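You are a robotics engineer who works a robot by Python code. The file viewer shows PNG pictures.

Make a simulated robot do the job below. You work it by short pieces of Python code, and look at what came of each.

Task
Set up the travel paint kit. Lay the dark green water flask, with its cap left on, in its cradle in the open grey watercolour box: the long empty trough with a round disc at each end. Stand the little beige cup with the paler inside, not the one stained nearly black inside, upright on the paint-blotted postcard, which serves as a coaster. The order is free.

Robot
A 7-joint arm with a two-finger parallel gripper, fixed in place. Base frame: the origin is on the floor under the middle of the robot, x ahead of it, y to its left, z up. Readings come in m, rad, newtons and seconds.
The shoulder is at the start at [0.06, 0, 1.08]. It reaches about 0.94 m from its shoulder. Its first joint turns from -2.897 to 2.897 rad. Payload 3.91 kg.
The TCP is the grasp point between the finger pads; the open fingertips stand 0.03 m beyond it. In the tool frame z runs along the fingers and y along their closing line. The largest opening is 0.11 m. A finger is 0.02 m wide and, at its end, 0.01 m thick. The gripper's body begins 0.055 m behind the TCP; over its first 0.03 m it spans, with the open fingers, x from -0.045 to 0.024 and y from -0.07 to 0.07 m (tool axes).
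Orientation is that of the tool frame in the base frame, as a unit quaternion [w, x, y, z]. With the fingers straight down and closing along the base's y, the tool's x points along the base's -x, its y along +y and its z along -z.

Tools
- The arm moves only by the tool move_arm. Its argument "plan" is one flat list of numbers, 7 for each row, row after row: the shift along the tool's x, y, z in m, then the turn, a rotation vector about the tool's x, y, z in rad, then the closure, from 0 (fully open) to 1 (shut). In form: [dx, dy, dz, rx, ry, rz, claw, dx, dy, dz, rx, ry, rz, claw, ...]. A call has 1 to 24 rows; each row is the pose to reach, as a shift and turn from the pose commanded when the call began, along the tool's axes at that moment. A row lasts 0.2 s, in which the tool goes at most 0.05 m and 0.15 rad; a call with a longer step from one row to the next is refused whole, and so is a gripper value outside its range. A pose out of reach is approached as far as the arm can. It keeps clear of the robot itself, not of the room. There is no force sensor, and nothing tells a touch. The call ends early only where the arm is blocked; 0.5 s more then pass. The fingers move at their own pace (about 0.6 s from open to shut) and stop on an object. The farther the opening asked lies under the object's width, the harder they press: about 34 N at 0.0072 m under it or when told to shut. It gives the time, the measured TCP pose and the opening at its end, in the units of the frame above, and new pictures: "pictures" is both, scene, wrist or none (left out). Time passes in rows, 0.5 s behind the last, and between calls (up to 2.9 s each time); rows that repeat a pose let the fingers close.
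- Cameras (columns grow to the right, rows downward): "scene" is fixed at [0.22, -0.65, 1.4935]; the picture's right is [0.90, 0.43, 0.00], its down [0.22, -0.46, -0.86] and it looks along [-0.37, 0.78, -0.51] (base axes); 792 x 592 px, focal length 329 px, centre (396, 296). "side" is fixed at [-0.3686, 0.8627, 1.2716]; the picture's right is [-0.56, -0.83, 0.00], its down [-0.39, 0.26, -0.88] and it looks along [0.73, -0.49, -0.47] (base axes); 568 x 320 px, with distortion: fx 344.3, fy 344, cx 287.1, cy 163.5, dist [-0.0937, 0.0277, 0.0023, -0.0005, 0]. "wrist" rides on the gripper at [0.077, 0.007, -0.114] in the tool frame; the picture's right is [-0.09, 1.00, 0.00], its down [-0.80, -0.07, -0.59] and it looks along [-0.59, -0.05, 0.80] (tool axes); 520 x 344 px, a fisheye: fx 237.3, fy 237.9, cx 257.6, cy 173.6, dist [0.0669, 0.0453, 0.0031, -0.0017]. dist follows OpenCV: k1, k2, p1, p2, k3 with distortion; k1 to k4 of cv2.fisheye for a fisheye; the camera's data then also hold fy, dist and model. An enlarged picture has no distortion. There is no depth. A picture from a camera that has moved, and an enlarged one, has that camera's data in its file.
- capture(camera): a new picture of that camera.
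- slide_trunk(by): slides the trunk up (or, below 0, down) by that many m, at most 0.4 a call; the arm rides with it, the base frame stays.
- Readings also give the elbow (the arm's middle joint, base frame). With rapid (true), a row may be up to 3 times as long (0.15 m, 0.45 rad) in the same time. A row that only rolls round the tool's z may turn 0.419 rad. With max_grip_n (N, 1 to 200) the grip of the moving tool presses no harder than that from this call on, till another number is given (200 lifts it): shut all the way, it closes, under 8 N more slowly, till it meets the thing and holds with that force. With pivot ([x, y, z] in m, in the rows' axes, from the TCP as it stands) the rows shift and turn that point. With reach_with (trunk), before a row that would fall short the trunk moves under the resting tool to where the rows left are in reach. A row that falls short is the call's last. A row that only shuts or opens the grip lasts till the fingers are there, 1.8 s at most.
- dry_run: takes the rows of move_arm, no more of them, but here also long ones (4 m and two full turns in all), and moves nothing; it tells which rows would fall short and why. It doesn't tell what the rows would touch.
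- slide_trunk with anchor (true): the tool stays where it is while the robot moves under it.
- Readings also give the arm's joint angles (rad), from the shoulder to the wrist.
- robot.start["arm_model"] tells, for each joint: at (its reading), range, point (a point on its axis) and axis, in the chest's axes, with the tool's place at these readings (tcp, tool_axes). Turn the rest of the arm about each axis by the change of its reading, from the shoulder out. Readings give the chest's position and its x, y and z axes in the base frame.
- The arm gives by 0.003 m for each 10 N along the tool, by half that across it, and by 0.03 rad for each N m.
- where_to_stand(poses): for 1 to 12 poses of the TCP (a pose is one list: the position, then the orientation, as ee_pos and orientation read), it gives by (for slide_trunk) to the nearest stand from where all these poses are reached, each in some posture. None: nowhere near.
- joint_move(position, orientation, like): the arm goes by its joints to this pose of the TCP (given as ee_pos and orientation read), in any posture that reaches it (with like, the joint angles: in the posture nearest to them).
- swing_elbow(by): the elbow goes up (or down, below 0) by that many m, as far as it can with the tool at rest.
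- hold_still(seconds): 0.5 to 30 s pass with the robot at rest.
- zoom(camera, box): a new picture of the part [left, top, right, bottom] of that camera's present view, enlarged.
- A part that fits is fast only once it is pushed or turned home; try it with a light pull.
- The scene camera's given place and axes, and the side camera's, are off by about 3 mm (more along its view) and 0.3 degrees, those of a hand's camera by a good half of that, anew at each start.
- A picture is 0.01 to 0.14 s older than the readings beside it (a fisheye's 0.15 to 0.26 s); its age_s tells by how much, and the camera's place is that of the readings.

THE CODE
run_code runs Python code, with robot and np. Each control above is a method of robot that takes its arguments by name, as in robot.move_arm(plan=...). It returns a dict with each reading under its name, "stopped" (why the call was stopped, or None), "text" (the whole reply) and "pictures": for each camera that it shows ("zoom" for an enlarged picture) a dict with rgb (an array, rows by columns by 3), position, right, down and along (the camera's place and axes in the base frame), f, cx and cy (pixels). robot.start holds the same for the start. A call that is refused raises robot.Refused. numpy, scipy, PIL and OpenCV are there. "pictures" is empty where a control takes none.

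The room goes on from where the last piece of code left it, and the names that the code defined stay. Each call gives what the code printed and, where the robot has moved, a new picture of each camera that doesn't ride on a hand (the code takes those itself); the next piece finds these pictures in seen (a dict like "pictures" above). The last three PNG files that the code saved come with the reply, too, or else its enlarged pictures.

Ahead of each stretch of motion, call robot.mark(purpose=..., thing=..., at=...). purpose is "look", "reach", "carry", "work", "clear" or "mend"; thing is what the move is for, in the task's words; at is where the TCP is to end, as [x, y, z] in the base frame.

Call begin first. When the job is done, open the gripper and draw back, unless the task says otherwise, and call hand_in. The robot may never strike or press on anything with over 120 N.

Request:
begin()

```text
The code runs in /workdir/runs/start0.
clock: 0.0
ee_pos: [0.3655, 0.3204, 1.0639]
orientation: [0.0, -0.001, 1.0, 0.0]
width: 0.1099
joint angles: [-0.761, 0.262, 0.054, 1.92, -0.017, 0.96, 0.822]
elbow: [0.1577, 0.0952, 1.4368]
trunk travel left (down, up): [-0.525, 0.085]
chest position: [0.0004, 0.0, 1.0807]
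chest axes: [[1.0, 0.0004, 0.0], [-0.0004, 1.0, -0.0002], [0.0, 0.0002, 1.0]]
at 0 s; pictures: scene, side
```

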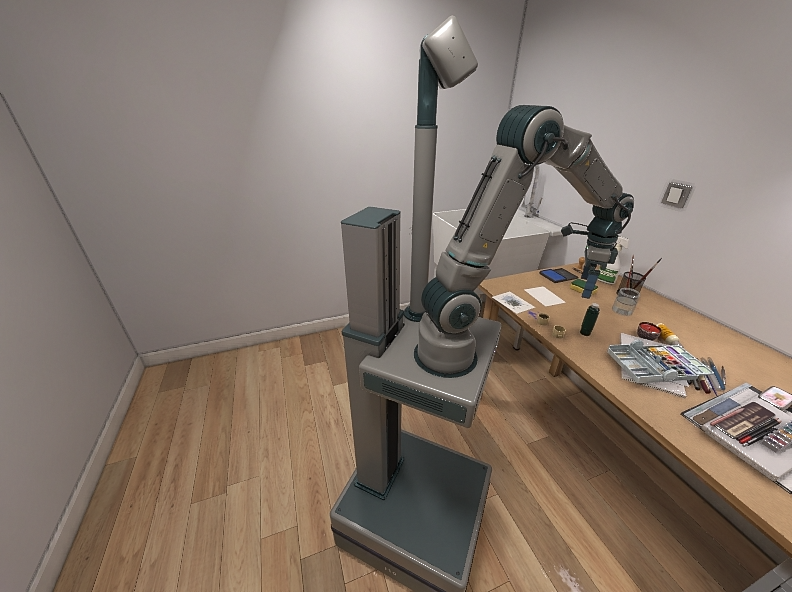

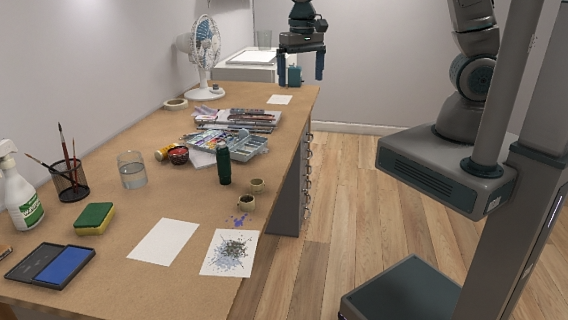

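```python
from PIL import Image
import cv2, json
print(robot.start.keys())
for k,v in robot.start.items():
    if k not in('pictures',): print(k, v)
def save(p,name):
    Image.fromarray(np.asarray(p['rgb']).astype(np.uint8)).save(name)
def info(p):
    return {k:v for k,v in p.items() if k!='rgb'}
Z={}
r=robot.zoom(camera='scene',box=[480,260,660,400]); Z['s1']=r['pictures']['zoom']; print(info(Z['s1']),Z['s1']['rgb'].shape); save(Z['s1'],'s1.png')
r=robot.zoom(camera='side',box=[150,110,300,290]); Z['d1']=r['pictures']['zoom']; print(info(Z['d1']),Z['d1']['rgb'].shape); save(Z['d1'],'d1.png')
r=robot.capture(camera='wrist'); Z['w0']=r['pictures']['wrist']; print(info(Z['w0'])); save(Z['w0'],'w0.png')
```

```text
dict_keys(['stopped', 'text', 'clock', 'ee_pos', 'orientation', 'width', 'joint angles', 'elbow', 'trunk travel left (down, up)', 'chest position', 'chest axes', 'pictures', 'arm_model'])
stopped None
text clock: 0.0
ee_pos: [0.3655, 0.3204, 1.0639]
orientation: [0.0, -0.001, 1.0, 0.0]
width: 0.1099
joint angles: [-0.761, 0.262, 0.054, 1.92, -0.017, 0.96, 0.822]
elbow: [0.1577, 0.0952, 1.4368]
trunk travel left (down, up): [-0.525, 0.085]
chest position: [0.0004, 0.0, 1.0807]
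chest axes: [[1.0, 0.0004, 0.0], [-0.0004, 1.0, -0.0002], [0.0, 0.0002, 1.0]]
clock 0.0
ee_pos [0.3655, 0.3204, 1.0639]
orientation [0.0, -0.001, 1.0, 0.0]
width 0.1099
joint angles [-0.761, 0.262, 0.054, 1.92, -0.017, 0.96, 0.822]
elbow [0.1577, 0.0952, 1.4368]
trunk travel left (down, up) [-0.525, 0.085]
chest position [0.0004, 0.0, 1.0807]
chest axes [[1.0, 0.0004, 0.0], [-0.0004, 1.0, -0.0002], [0.0, 0.0002, 1.0]]
arm_model {'at': [-0.76027, 0.2618, 0.05498, 1.92021, -0.01728, 0.95993, 0.82292], 'range': [[-2.86234, 2.86234], [-1.46608, 2.05949], [-2.56563, 2.56563], [0.03491, 2.56563], [-2.86234, 2.86234], [-2.00713, 2.00713], [-3.00197, 3.00197]], 'point': [[0.06, -0.0002, -0.1599], [0.06, -0.0002, 0.0001], [0.0814, 0.0201, 0.1102], [0.1562, 0.0941, 0.3574], [0.2338, 0.1769, 0.3241], [0.3664, 0.3199, 0.1876], [0.3664, 0.3199, 0.1176]], 'axis': [[0.0, 0.0002, -1.0], [-0.6891, 0.7247, 0.0001], [0.1875, 0.1782, 0.966], [-0.7265, 0.687, 0.0143], [0.5569, 0.6009, -0.5734], [-0.7333, 0.6799, 0.0002], [0.0, 0.0003, -1.0]], 'slides': [False, False, False, False, False, False, False], 'tcp': [0.3664, 0.3199, -0.0174], 'tool_axes': [[-1.0, -0.0003, 0.0], [-0.0003, 1.0, 0.0003], [0.0, 0.0003, -1.0]]}
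{'position': array([ 0.22  , -0.65  ,  1.4935]), 'right': array([0.9047, 0.426 , 0.    ]), 'down': array([ 0.2186, -0.4642, -0.8583]), 'along': array([-0.3657,  0.7766, -0.5131]), 'f': 1391.1, 'cx': -339.8, 'cy': 152.2, 'age_s': 0.076} (592, 792, 3)
{'position': array([-0.3686,  0.8627,  1.2716]), 'right': array([-0.5576, -0.8301,  0.    ]), 'down': array([-0.3915,  0.263 , -0.8818]), 'along': array([ 0.732 , -0.4917, -0.4716]), 'f': 596.8, 'cx': 394.2, 'cy': 94.6, 'age_s': 0.075} (319, 568, 3)
{'position': array([0.2899, 0.3279, 1.1767]), 'right': array([ 0.0862,  0.9963, -0.0011]), 'down': array([ 0.802 , -0.0687,  0.5935]), 'along': array([ 0.5912, -0.0519, -0.8048]), 'f': 237.3, 'cx': 257.6, 'cy': 173.6, 'fy': 237.9, 'dist': array([ 0.0669,  0.0453,  0.0031, -0.0017]), 'model': 'fisheye', 'age_s': 0.237}
at 0 s; pictures: s1.png, d1.png, w0.png
```

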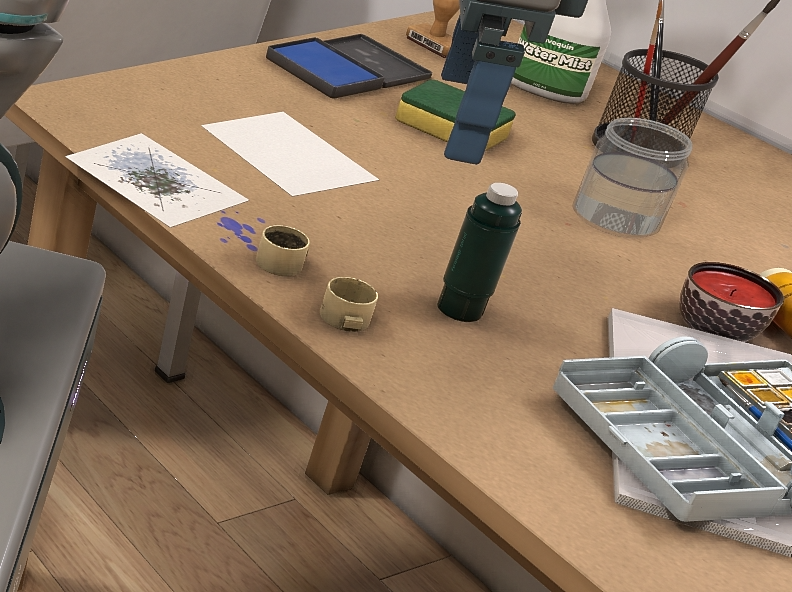

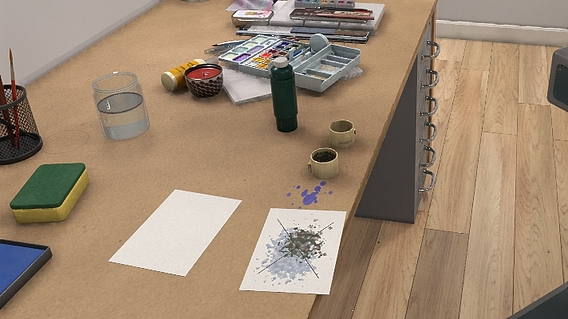

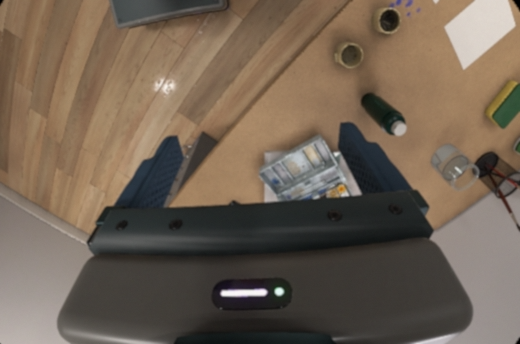

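```python
def zz(name,cam,box):
    r=robot.zoom(camera=cam,box=box); Z[name]=r['pictures']['zoom']; print(name,info(Z[name]),Z[name]['rgb'].shape); save(Z[name],name+'.png')
zz('s2','scene',[600,310,724,403])
zz('d2','side',[180,120,280,176])
zz('w1','wrist',[240,110,380,215])
```

```text
s2 {'position': array([ 0.22  , -0.65  ,  1.4935]), 'right': array([0.9047, 0.426 , 0.    ]), 'down': array([ 0.2186, -0.4642, -0.8583]), 'along': array([-0.3657,  0.7766, -0.5131]), 'f': 2094.1, 'cx': -1297.2, 'cy': -89.1, 'age_s': 0.076} (592, 792, 3)
d2 {'position': array([-0.3686,  0.8627,  1.2716]), 'right': array([-0.5576, -0.8301,  0.    ]), 'down': array([-0.3915,  0.263 , -0.8818]), 'along': array([ 0.732 , -0.4917, -0.4716]), 'f': 1934.4, 'cx': 607.9, 'cy': 248.1, 'age_s': 0.075} (319, 568, 3)
w1 {'position': array([0.2899, 0.3279, 1.1767]), 'right': array([ 0.0862,  0.9963, -0.0011]), 'down': array([ 0.802 , -0.0687,  0.5935]), 'along': array([ 0.5912, -0.0519, -0.8048]), 'f': 812.6, 'cx': 61.3, 'cy': 302.1, 'age_s': 0.237} (520, 520, 3)
at 0 s; pictures: s2.png, d2.png, w1.png
```

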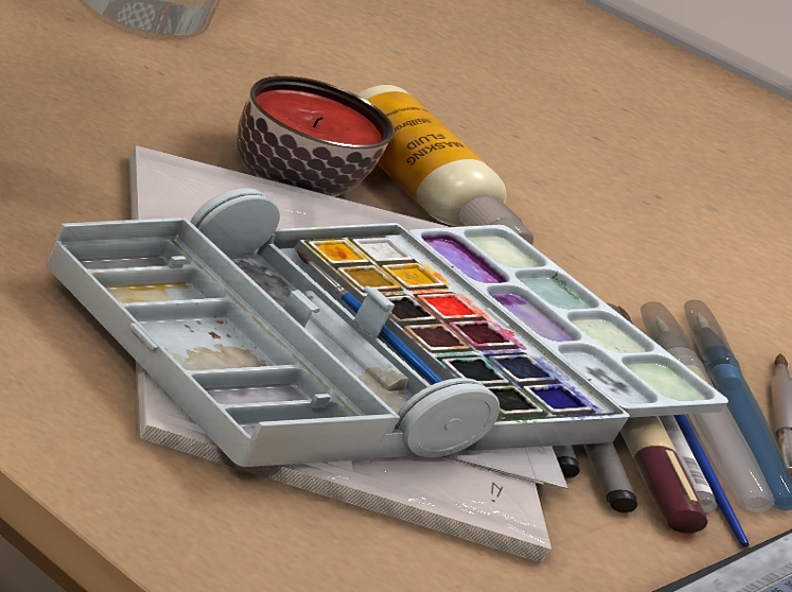

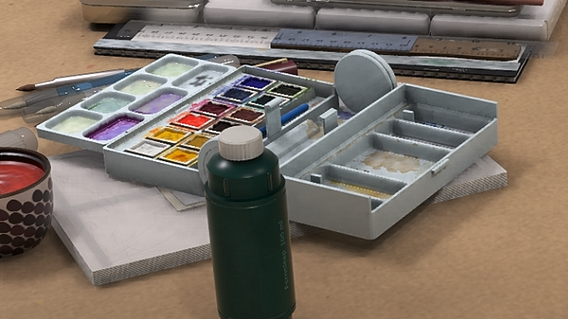

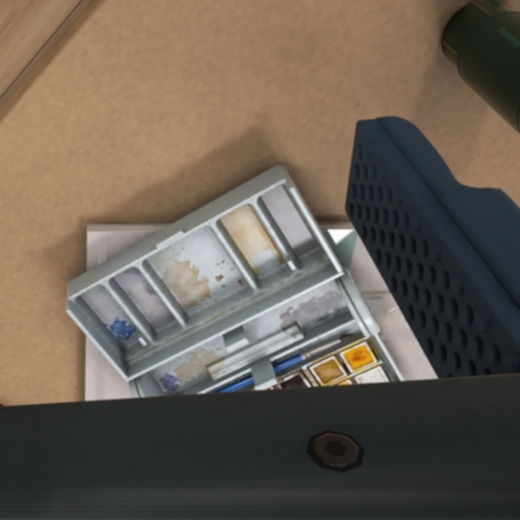

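```python
zz('s3','scene',[510,280,620,362])
zz('d3','side',[190,135,300,220])
zz('w2','wrist',[310,0,440,145])
```

```text
s3 {'position': array([ 0.22  , -0.65  ,  1.4935]), 'right': array([0.9047, 0.426 , 0.    ]), 'down': array([ 0.2186, -0.4642, -0.8583]), 'along': array([-0.3657,  0.7766, -0.5131]), 'f': 2368.6, 'cx': -820.8, 'cy': 116.0, 'age_s': 0.076} (592, 792, 3)
d3 {'position': array([-0.3686,  0.8627,  1.2716]), 'right': array([-0.5576, -0.8301,  0.    ]), 'down': array([-0.3915,  0.263 , -0.8818]), 'along': array([ 0.732 , -0.4917, -0.4716]), 'f': 1281.0, 'cx': 442.1, 'cy': 107.0, 'age_s': 0.075} (319, 568, 3)
w2 {'position': array([0.2899, 0.3279, 1.1767]), 'right': array([ 0.0862,  0.9963, -0.0011]), 'down': array([ 0.802 , -0.0687,  0.5935]), 'along': array([ 0.5912, -0.0519, -0.8048]), 'f': 601.4, 'cx': -120.4, 'cy': 593.4, 'age_s': 0.237} (520, 520, 3)
at 0 s; pictures: s3.png, d3.png, w2.png
```

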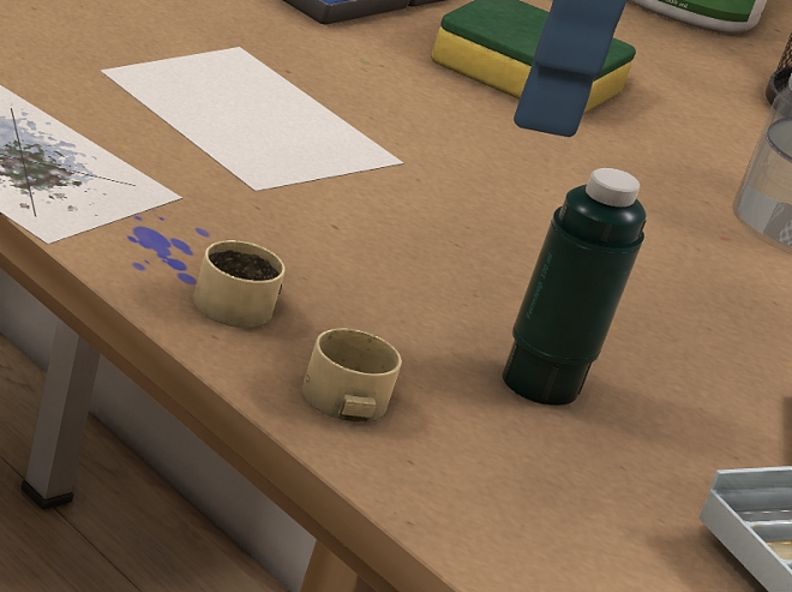

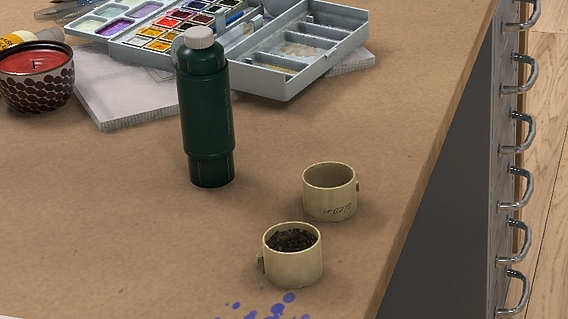

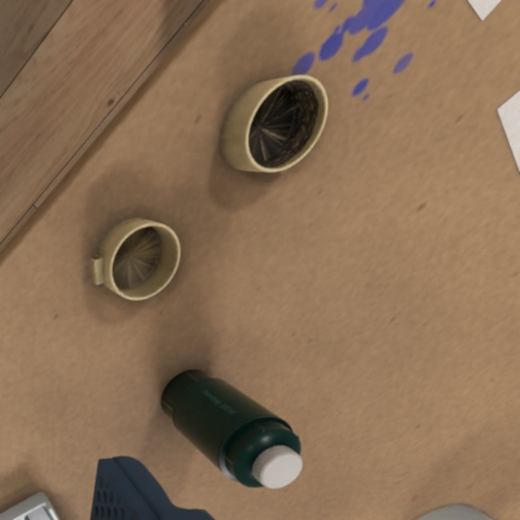

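```python
def ray(p,u,v):
    if p.get('model')=='fisheye':
        K=np.array([[p['f'],0,p['cx']],[0,p['fy'],p['cy']],[0,0,1]])
        x,y=cv2.fisheye.undistortPoints(np.array([[[u,v]]],float),K,np.array(p['dist'],float))[0,0]
    elif 'dist' in p and p['dist'] is not None:
        K=np.array([[p['f'],0,p['cx']],[0,p['fy'],p['cy']],[0,0,1]])
        x,y=cv2.undistortPoints(np.array([[[u,v]]],float),K,np.array(p['dist'],float))[0,0]
    else:
        x,y=(u-p['cx'])/p['f'],(v-p['cy'])/p['f']
    d=np.array(p['along'])+x*np.array(p['right'])+y*np.array(p['down'])
    return np.array(p['position'],float),d/np.linalg.norm(d)
def proj(p,P):
    P=np.atleast_2d(P)-np.array(p['position'])
    c=np.stack([P@p['right'],P@p['down'],P@p['along']],1)
    if p.get('model')=='fisheye':
        K=np.array([[p['f'],0,p['cx']],[0,p['fy'],p['cy']],[0,0,1]])
        return cv2.fisheye.projectPoints(c[None].astype(float),np.zeros(3),np.zeros(3),K,np.array(p['dist'],float))[0][0]
    if 'dist' in p and p['dist'] is not None:
        K=np.array([[p['f'],0,p['cx']],[0,p['fy'],p['cy']],[0,0,1]])
        return cv2.projectPoints(c.astype(float),np.zeros(3),np.zeros(3),K,np.array(p['dist'],float))[0][:,0]
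    return np.stack([p['cx']+p['f']*c[:,0]/c[:,2],p['cy']+p['f']*c[:,1]/c[:,2]],1)
def tri(*obs):
    A=np.zeros((3,3));b=np.zeros(3);R=[]
    for n,u,v in obs:
        o,d=ray(Z[n],u,v);M=np.eye(3)-np.outer(d,d);A+=M;b+=M@o;R.append((o,M))
    P=np.linalg.solve(A,b)
    return P.round(4),[round(float(np.linalg.norm(M@(P-o)))*1000,1) for o,M in R]
def onz(n,u,v,z):
    o,d=ray(Z[n],u,v);return (o+d*(z-o[2])/d[2]).round(4)
print('cap top',tri(('s3',614,180),('d3',199,31),('w2',280,467)))
print('cup rim',tri(('s3',358,351),('d3',329,175),('w2',146,261)))
print('dark cup rim',tri(('s3',246,261),('d3',291,238),('w2',288,124)))
print('card c1',tri(('s1',248,200),('d1',271,208)))
print('card c2',tri(('s1',171,226),('d1',346,211)))
print('card c3',tri(('s1',67,156),('d1',329,294)))
print('card c4',tri(('s1',142,134),('d1',239,290)))
print('white c1',tri(('s1',379,180),('d1',175,189)))
print('white c2',tri(('s1',293,195),('d1',242,200),('w2',498,109)))
print('white c3',tri(('s1',202,125),('d1',186,276)))
print('white c4',tri(('s1',283,112),('d1',109,261)))
```

```text
cap top (array([0.4419, 0.5315, 0.8754]), [4.6, 2.1, 3.5])
cup rim (array([0.3517, 0.4782, 0.7789]), [4.7, 1.6, 3.5])
dark cup rim (array([0.2941, 0.5408, 0.7784]), [4.5, 1.6, 3.2])
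card c1 (array([0.2554, 0.6423, 0.7512]), [3.6, 3.6])
card c2 (array([0.1932, 0.5609, 0.7515]), [3.3, 3.3])
card c3 (array([0.0773, 0.6496, 0.7514]), [3.0, 3.0])
card c4 (array([0.1403, 0.732 , 0.7505]), [3.3, 3.3])
white c1 (array([0.3711, 0.7385, 0.7511]), [3.4, 3.4])
white c2 (array([0.2973, 0.6688, 0.7508]), [5.0, 1.6, 3.8])
white c3 (array([0.1953, 0.7762, 0.7518]), [2.6, 2.6])
white c4 (array([0.2721, 0.846 , 0.7512]), [2.9, 2.9])
at 0 s; pictures: none, as the robot has not moved
```

```python
from PIL import ImageDraw
def crop(n,box,s,name=None,pts=None,lines=None,grid=20,gamma=1.0):
    a=np.asarray(Z[n]['rgb']).astype(np.float32)
    if gamma!=1: a=255*(a/255)**gamma
    im=Image.fromarray(a.astype(np.uint8)).crop(box); im=im.resize((int(im.width*s),int(im.height*s)),Image.BICUBIC)
    d=ImageDraw.Draw(im)
    f=lambda u,v:((u+0.5-box[0])*s,(v+0.5-box[1])*s)
    if grid:
        for u in range((box[0]//grid+1)*grid,box[2],grid):
            x=f(u,0)[0]; d.line([x,0,x,8],fill=(255,255,0)); d.text((x+2,8),str(u),fill=(255,255,0))
        for v in range((box[1]//grid+1)*grid,box[3],grid):
            y=f(0,v)[1]; d.line([0,y,8,y],fill=(255,255,0)); d.text((10,y-5),str(v),fill=(255,255,0))
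    if pts is not None:
        for u,v in proj(Z[n],np.array(pts)):
            x,y=f(u,v); d.ellipse([x-2,y-2,x+2,y+2],fill=(255,0,0))
    if lines is not None:
        for i,L in enumerate(lines):
            q=[f(u,v) for u,v in proj(Z[n],np.array(L))]
            d.line(q,fill=[(255,0,0),(0,255,0),(0,255,255),(255,0,255)][i%4],width=1)
    im.save(name or (n+'_c.png'))
crop('s2',(160,160,540,480),3.2)
crop('d2',(170,30,520,260),3.5)
crop('w1',(50,150,420,420),3.3)
```

```text
at 0 s; pictures: s2_c.png, d2_c.png, w1_c.png
```

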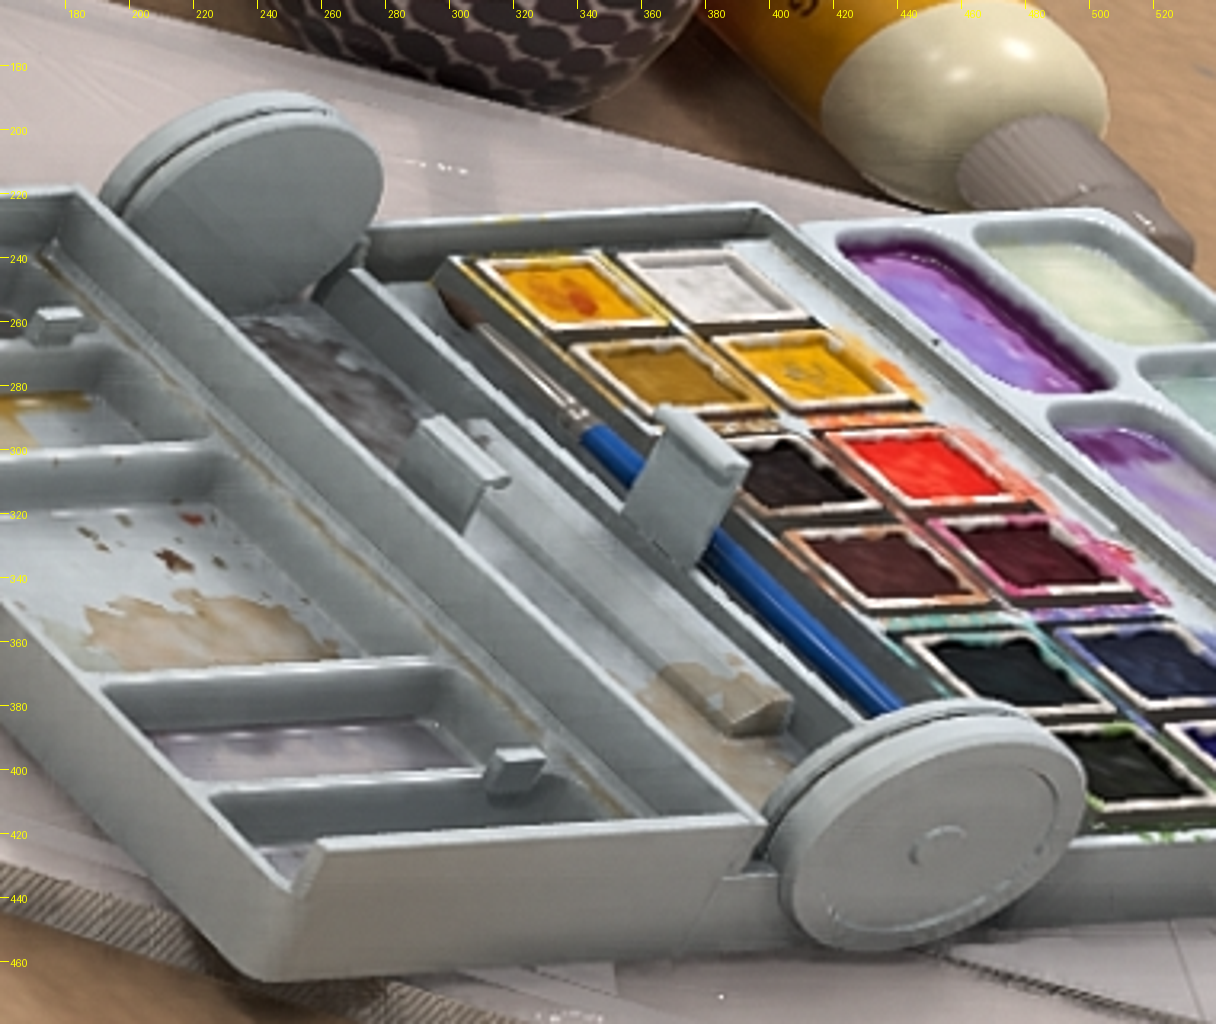

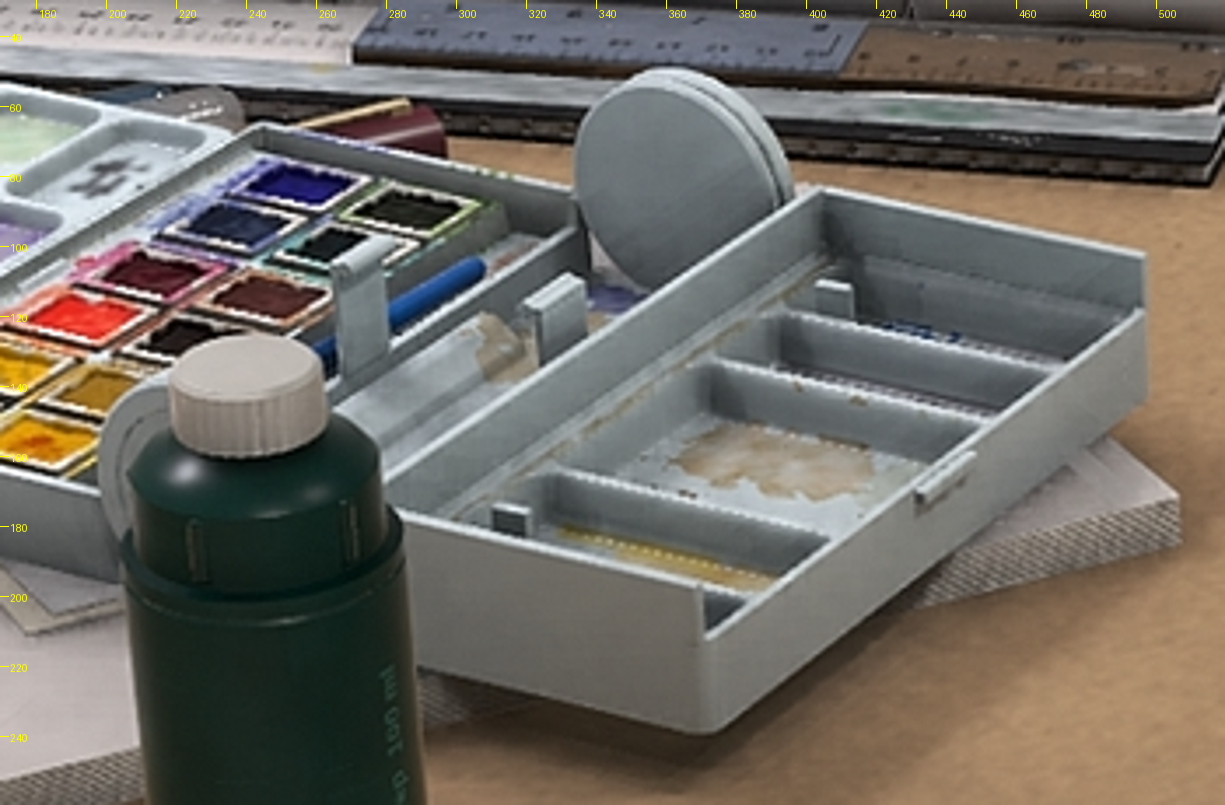

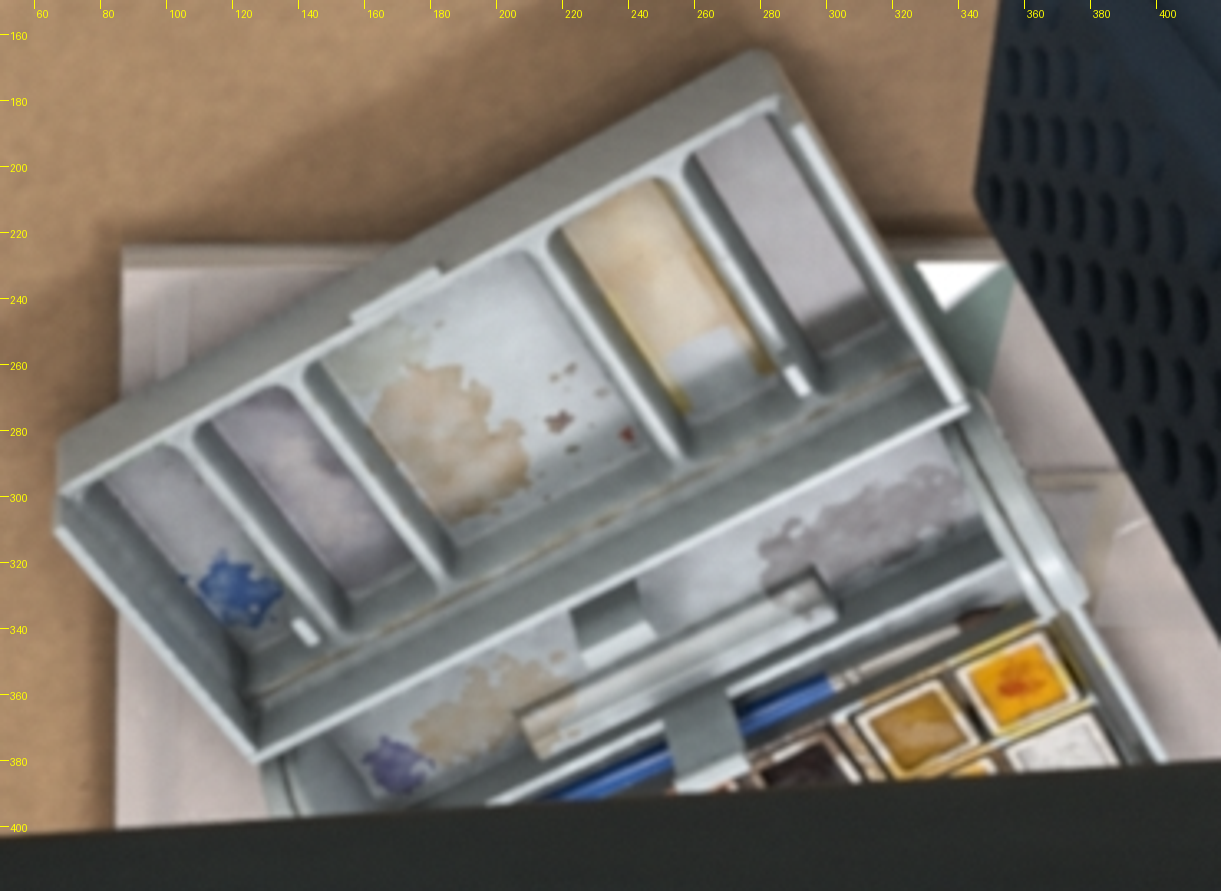

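```python
from scipy.optimize import least_squares
from scipy.spatial.transform import Rotation as Rot
def c2(n,box,s,X,Y): return (n,box[0]+X/s-0.5,box[1]+Y/s-0.5)
S2=lambda X,Y:c2('s2',(160,160),3.2,X,Y)
D2=lambda X,Y:c2('d2',(170,30),3.5,X,Y)
W1=lambda X,Y:c2('w1',(50,150),3.3,X,Y)
OBS={
'A':[S2(762,823),D2(818,187),W1(257,762)],
'B':[S2(78,187),W1(968,408)],
'LA':[S2(322,843),D2(1143,255),W1(55,530)],
'LB':[('s2',63,224),D2(700,585),W1(797,127)],
'PA':[('s2',627,414),D2(255,124)],
'pegA':[S2(520,753),D2(833,285),W1(306,632)],
'pegB':[S2(58,314),D2(511,510),W1(797,380)],
'clipP':[S2(705,437),D2(362,249)],
'clipL':[S2(466,450),D2(555,290),W1(618,645)],
'cap':[('s3',614,180),D2(246,367),('w2',280,467)],
'cup':[('s3',358,351),('d3',329,175),('w2',146,261)],
'dcup':[('s3',246,261),('d3',291,238),('w2',288,124)],
'c1':[('s1',248,200),('d1',271,208),('s3',182,198)],
'c2':[('s1',171,226),('d1',346,211),('s3',50,243)],
'c3':[('s1',67,156),('d1',329,294)],
'c4':[('s1',142,134),('d1',239,290)],
'w1':[('s3',403,163),('d1',175,189)],
'w2':[('s3',257,190),('d1',242,200),('w2',498,109)],
'w3':[('s3',102,70),('d1',186,276)],
'w4':[('s3',240,47),('d1',109,261)],
}
Z0={k:dict(v) for k,v in Z.items()}
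def adj(p,x):
    # x: shift (cam axes), rot (cam axes)
    M=np.stack([p['right'],p['down'],p['along']],1).astype(float)
    U,_,Vt=np.linalg.svd(M);M=U@Vt
    q=dict(p);q['position']=np.array(p['position'])+M@x[:3]
    M2=M@Rot.from_rotvec(x[3:]).as_matrix()
    q['right'],q['down'],q['along']=M2.T
    return q
CI={'s':0,'d':1,'w':2}
SIG=np.array([[.003,.003,.005]+[.005]*3,[.003,.003,.005]+[.005]*3,[.0017,.0017,.003]+[.003]*3])
def bundle(OBS,extra=None):
    names=list(OBS)
    P0=np.array([tri(*OBS[k])[0] for k in names])
    def res(x):
        C=x[:18].reshape(3,6);P=x[18:].reshape(-1,3)
        cams={n:adj(Z0[n],C[CI[n[0]]]) for n in set(o[0] for k in names for o in OBS[k])}
        r=[(C/SIG).ravel()]
        for k,Pk in zip(names,P):
            for n,u,v in OBS[k]:
                r.append((proj(cams[n],Pk)[0]-[u,v])/1.0)
        tz=[P[names.index(k)][2] for k in ['c1','c2','c3','c4','w1','w2','w3','w4']]
        r.append((np.array(tz)-np.mean(tz))/0.0005)
        if extra: r.append(extra(C,dict(zip(names,P))))
        return np.concatenate(r)
    s=least_squares(res,np.r_[np.zeros(18),P0.ravel()],x_scale=0.003,loss='soft_l1')
    C=s.x[:18].reshape(3,6);P=dict(zip(names,s.x[18:].reshape(-1,3)))
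    for n in Z0: Z[n]=adj(Z0[n],C[CI[n[0]]])
    return C,P
C,P=bundle(OBS)
print(C.round(4))
for k in OBS: print(k,P[k].round(4),tri(*OBS[k])[1])
```

```text
[[ 0.0006 -0.0003 -0.0033  0.0002  0.0037 -0.0006]
 [-0.     -0.0006  0.0013  0.0016  0.0021  0.0013]
 [ 0.0002 -0.0006  0.      0.0008 -0.     -0.0012]]
A [0.638  0.3393 0.7897] [0.2, 0.4, 0.4]
B [0.5656 0.4662 0.7899] [0.1, 0.1]
LA [0.5787 0.3061 0.7901] [0.2, 0.3, 0.4]
LB [0.507  0.4321 0.7903] [0.3, 0.4, 0.3]
PA [0.7434 0.4016 0.7801] [0.1, 0.1]
pegA [0.6121 0.3505 0.783 ] [0.1, 0.1, 0.1]
pegB [0.5621 0.4383 0.7827] [0.2, 0.1, 0.2]
clipP [0.643  0.4257 0.797 ] [0.1, 0.1]
clipL [0.6086 0.4061 0.797 ] [0.2, 0.2, 0.3]
cap [0.4441 0.5301 0.8769] [0.3, 0.5, 0.8]
cup [0.3536 0.4765 0.7811] [0.2, 0.3, 0.4]
dcup [0.2963 0.539  0.7808] [0.2, 0.3, 0.3]
c1 [0.2609 0.6396 0.7525] [0.8, 0.6, 0.4]
c2 [0.1981 0.5583 0.7526] [0.5, 0.4, 0.5]
c3 [0.0819 0.6481 0.7526] [0.0, 0.0]
c4 [0.1452 0.7303 0.7525] [0.2, 0.2]
w1 [0.3764 0.736  0.7526] [0.4, 0.4]
w2 [0.2999 0.6667 0.7527] [0.1, 0.1, 0.1]
w3 [0.2011 0.7748 0.7528] [0.5, 0.5]
w4 [0.278  0.8446 0.7527] [0.3, 0.3]
at 0 s; pictures: none, as the robot has not moved
```

```python
def zz(name,cam,box):
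    r=robot.zoom(camera=cam,box=box); p=r['pictures']['zoom']; Z0[name]=p
    Z[name]=adj(p,C[CI[name[0]]]); save(Z[name],name+'.png')
zz('s4','scene',[570,296,615,341])
zz('d4','side',[200,135,250,190])
zz('w3','wrist',[352,85,414,142])
crop('s4',(100,0,700,592),1.6,gamma=0.6,grid=50)
crop('d4',(150,0,420,319),3,gamma=0.6)
crop('w3',(0,0,520,520),2,gamma=0.55,grid=50)
for n in['s4','d4','w3']: print(info(Z[n]))
```

```text
{'position': array([ 0.2217145 , -0.65217422,  1.49551441]), 'right': array([0.90591086, 0.42346162, 0.00240249]), 'down': array([ 0.21907651, -0.46379985, -0.85842599]), 'along': array([-0.36239618,  0.77818376, -0.51293182]), 'f': 4327.9, 'cx': -2189.1, 'cy': 0.0, 'age_s': 0.076}
{'position': array([-0.36735644,  0.86191908,  1.27153091]), 'right': array([-5.59645634e-01, -8.28731999e-01, -1.95282767e-04]), 'down': array([-0.38960102,  0.2633069 , -0.88254208]), 'along': array([ 0.73144228, -0.49383474, -0.47023338]), 'f': 1981.2, 'cx': 643.0, 'cy': 165.6, 'age_s': 0.075}
{'position': array([0.28940838, 0.3281314 , 1.17629959]), 'right': array([ 0.08521187,  0.99636124, -0.00179334]), 'down': array([ 0.80250563, -0.06756576,  0.59280653]), 'along': array([ 0.59052828, -0.05195332, -0.80534291]), 'f': 1482.8, 'cx': -618.7, 'cy': 684.6, 'age_s': 0.237}
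at 0 s; pictures: s4_c.png, d4_c.png, w3_c.png
```

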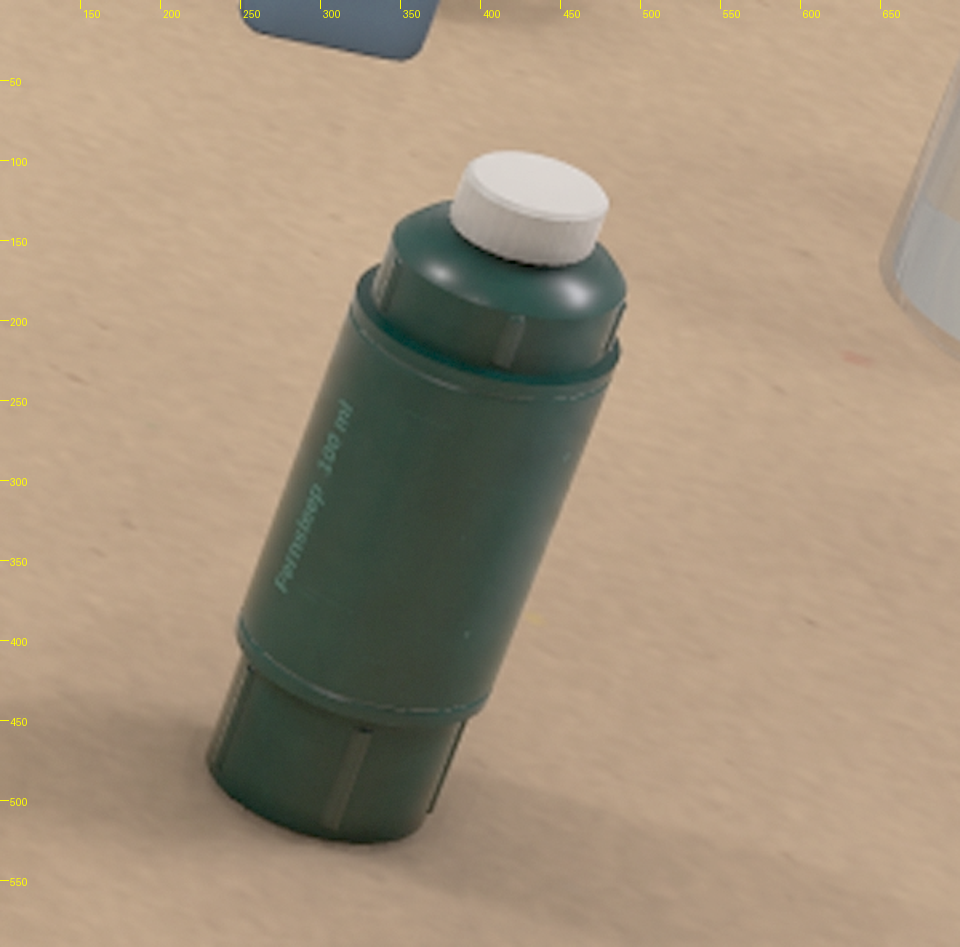

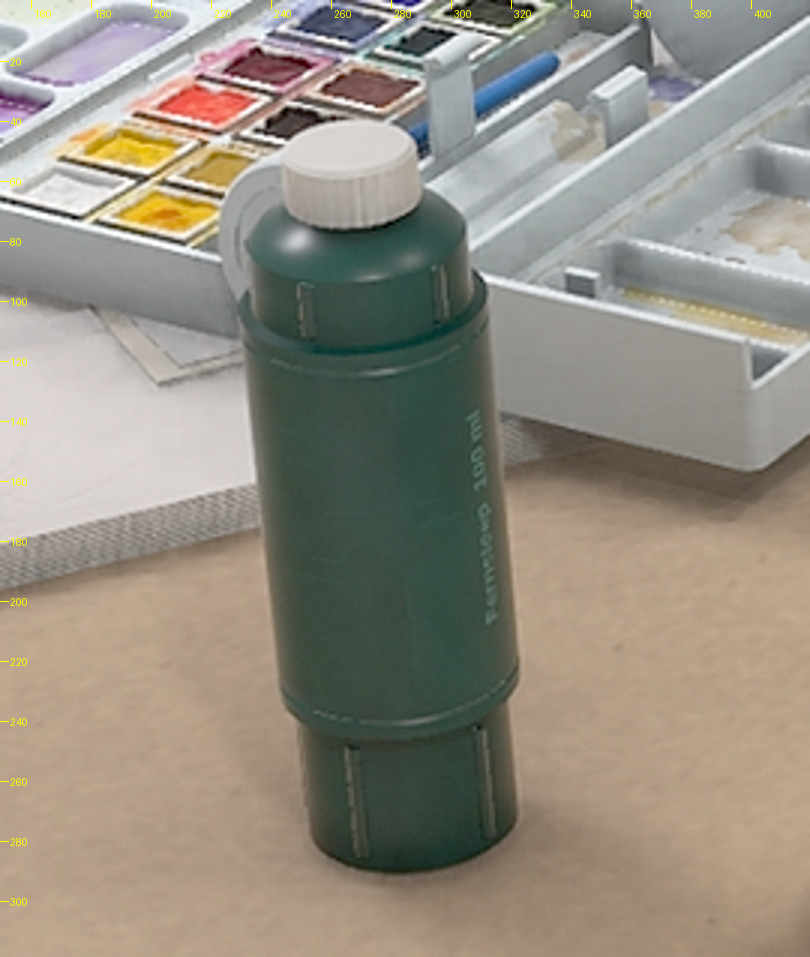

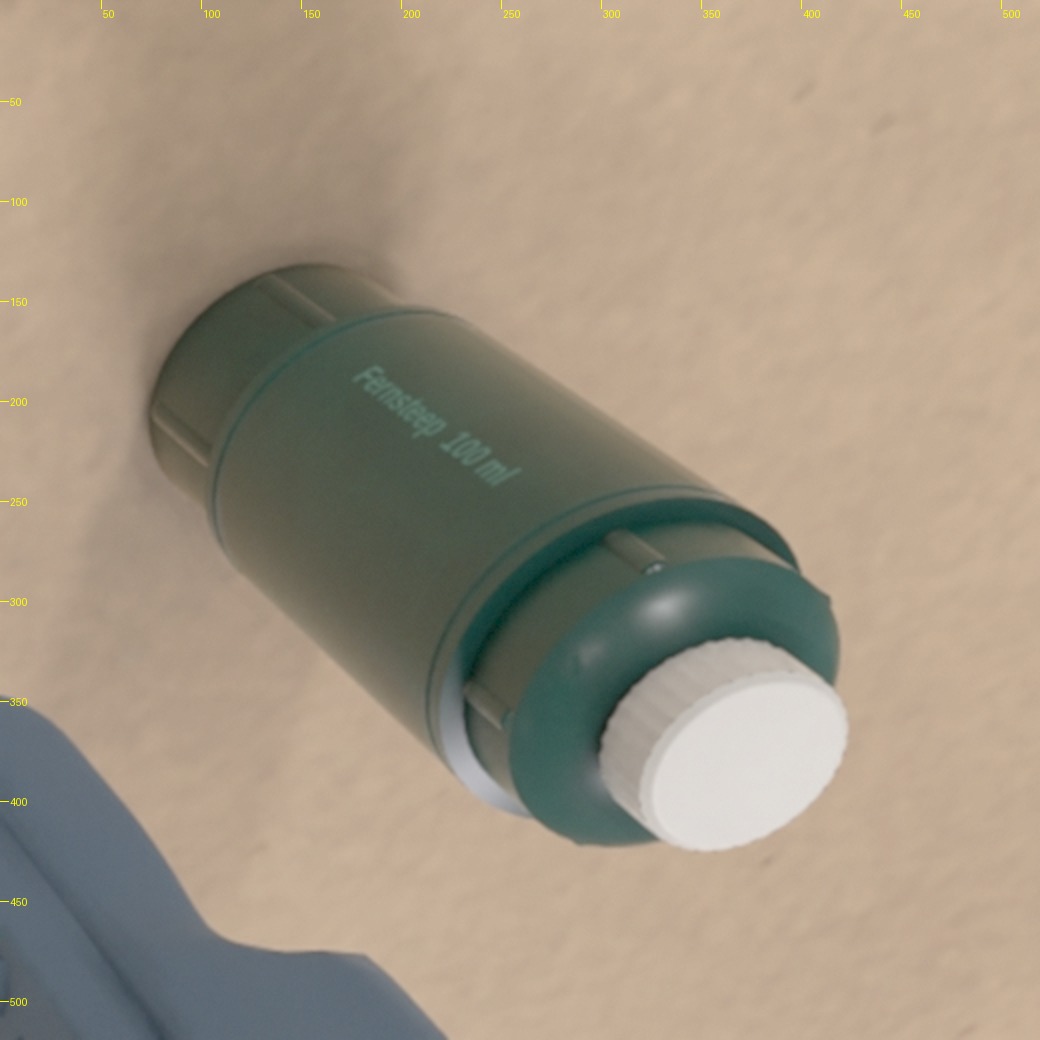

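```python
TZ=0.7524
def circ(c,r,ax=(0,0,1),n=48):
    ax=np.array(ax,float);ax/=np.linalg.norm(ax);a=np.cross(ax,[1,0,0.01] if abs(ax[0])<.9 else [0,1,0]);a/=np.linalg.norm(a);b=np.cross(ax,a)
    t=np.linspace(0,2*np.pi,n+1)[:,None];return np.array(c)+r*(np.cos(t)*a+np.sin(t)*b)
S4=lambda X,Y:c2('s4',(100,0),1.6,X,Y)
D4=lambda X,Y:c2('d4',(150,0),3,X,Y)
W3=lambda X,Y:c2('w3',(0,0),2,X,Y)
print(tri(S4(537,184),D4(349,149),W3(748,762)))
F=np.array([0.4441,0.5301])
prof=[(0,0.0175),(0.025,0.020),(0.096,0.020),(0.108,0.0175),(0.1245,0.0108)]
L=[circ([*F,TZ+h],r) for h,r in prof]
crop('s4',(100,0,700,592),1.6,gamma=0.6,grid=50,lines=L)
crop('d4',(150,0,420,319),3,gamma=0.6,lines=L)
crop('w3',(0,0,520,520),2,gamma=0.55,grid=50,lines=L)
```

```text
(array([0.4446, 0.5305, 0.8774]), [0.3, 0.4, 0.3])
at 0 s; pictures: s4_c.png, d4_c.png, w3_c.png
```

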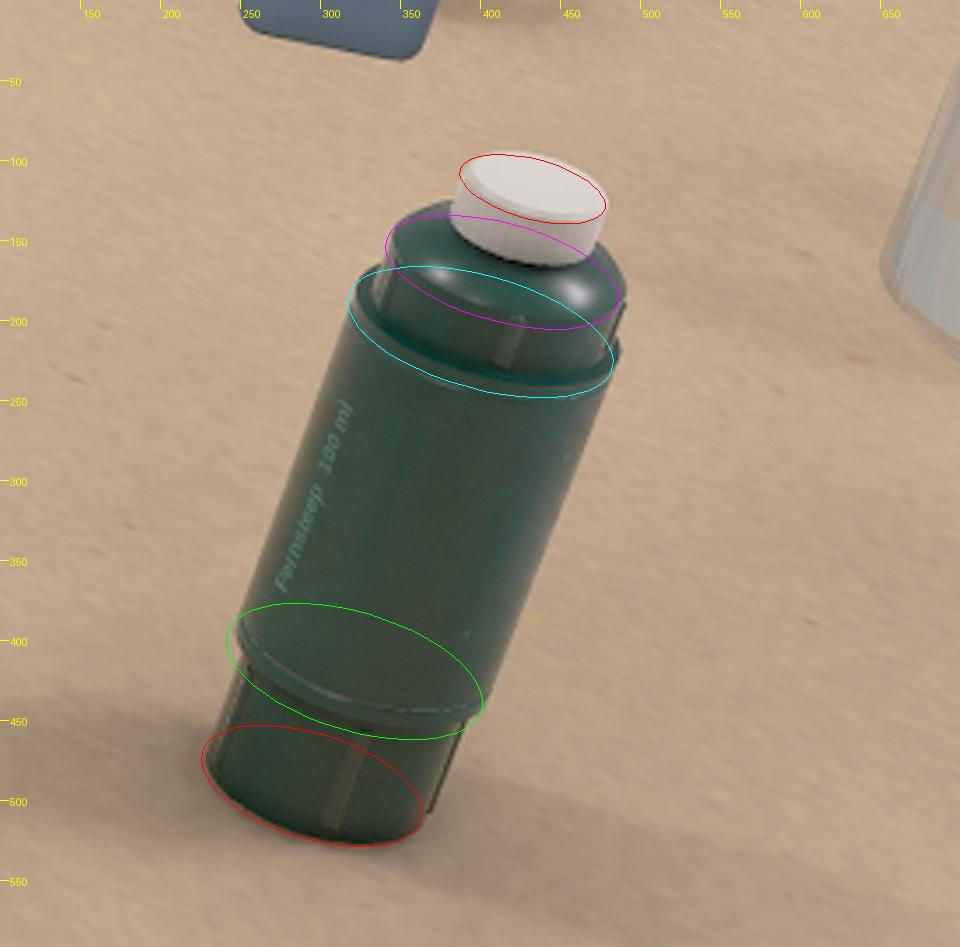

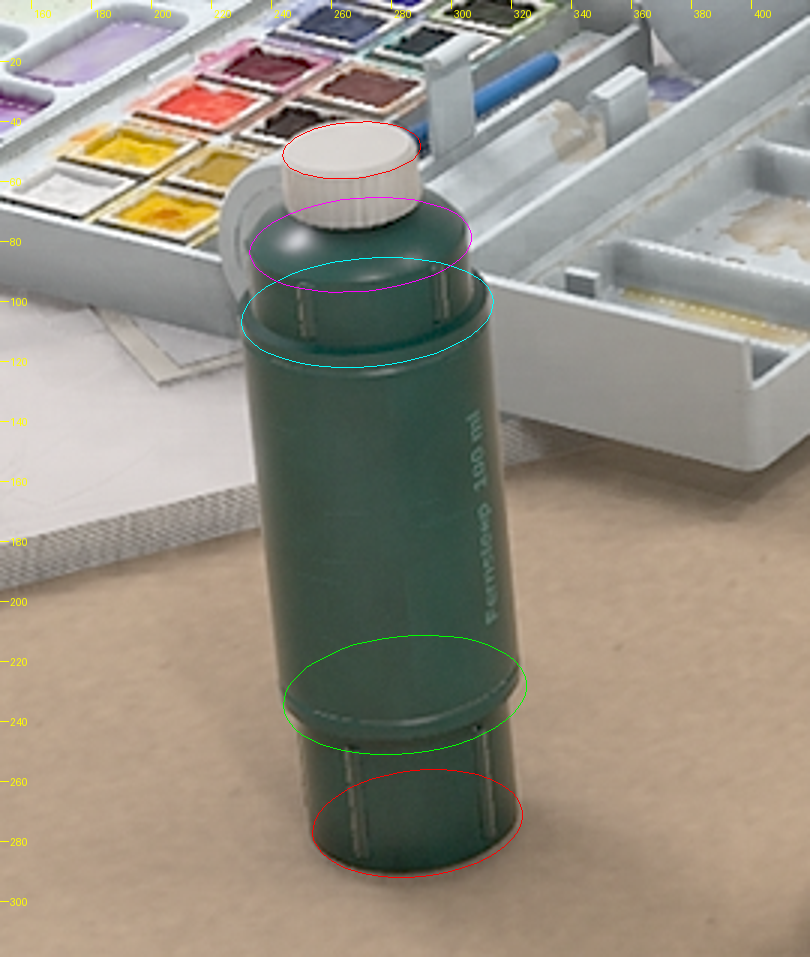

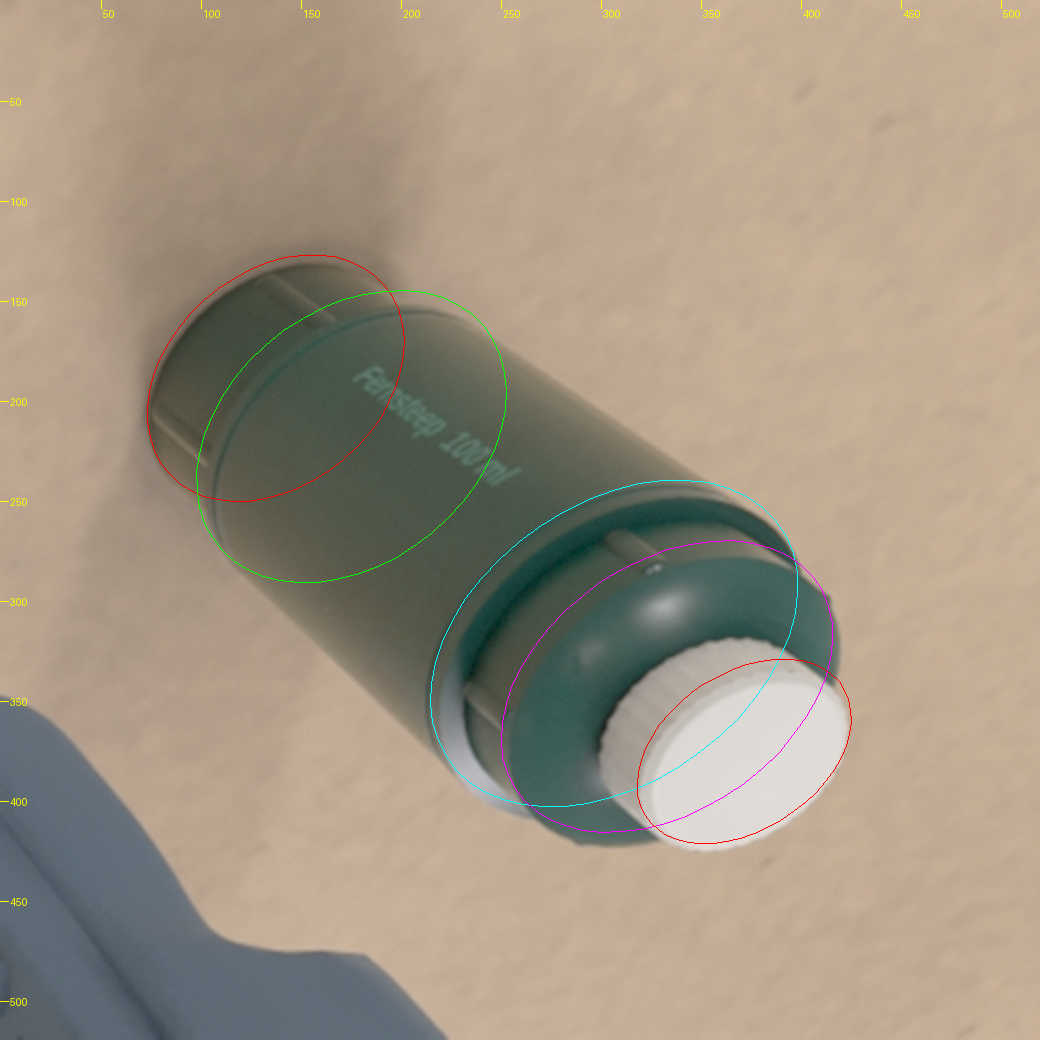

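```python
zz('s5','scene',[628,338,682,384])
zz('d5','side',[215,125,262,152])
zz('w4','wrist',[275,160,345,205])
crop('s5',(0,0,792,592),1.6,grid=50)
crop('d5',(0,0,568,319),2.2,grid=50)
crop('w4',(0,0,520,520),2.2,grid=50)
```

```text
at 0 s; pictures: s5_c.png, d5_c.png, w4_c.png
```

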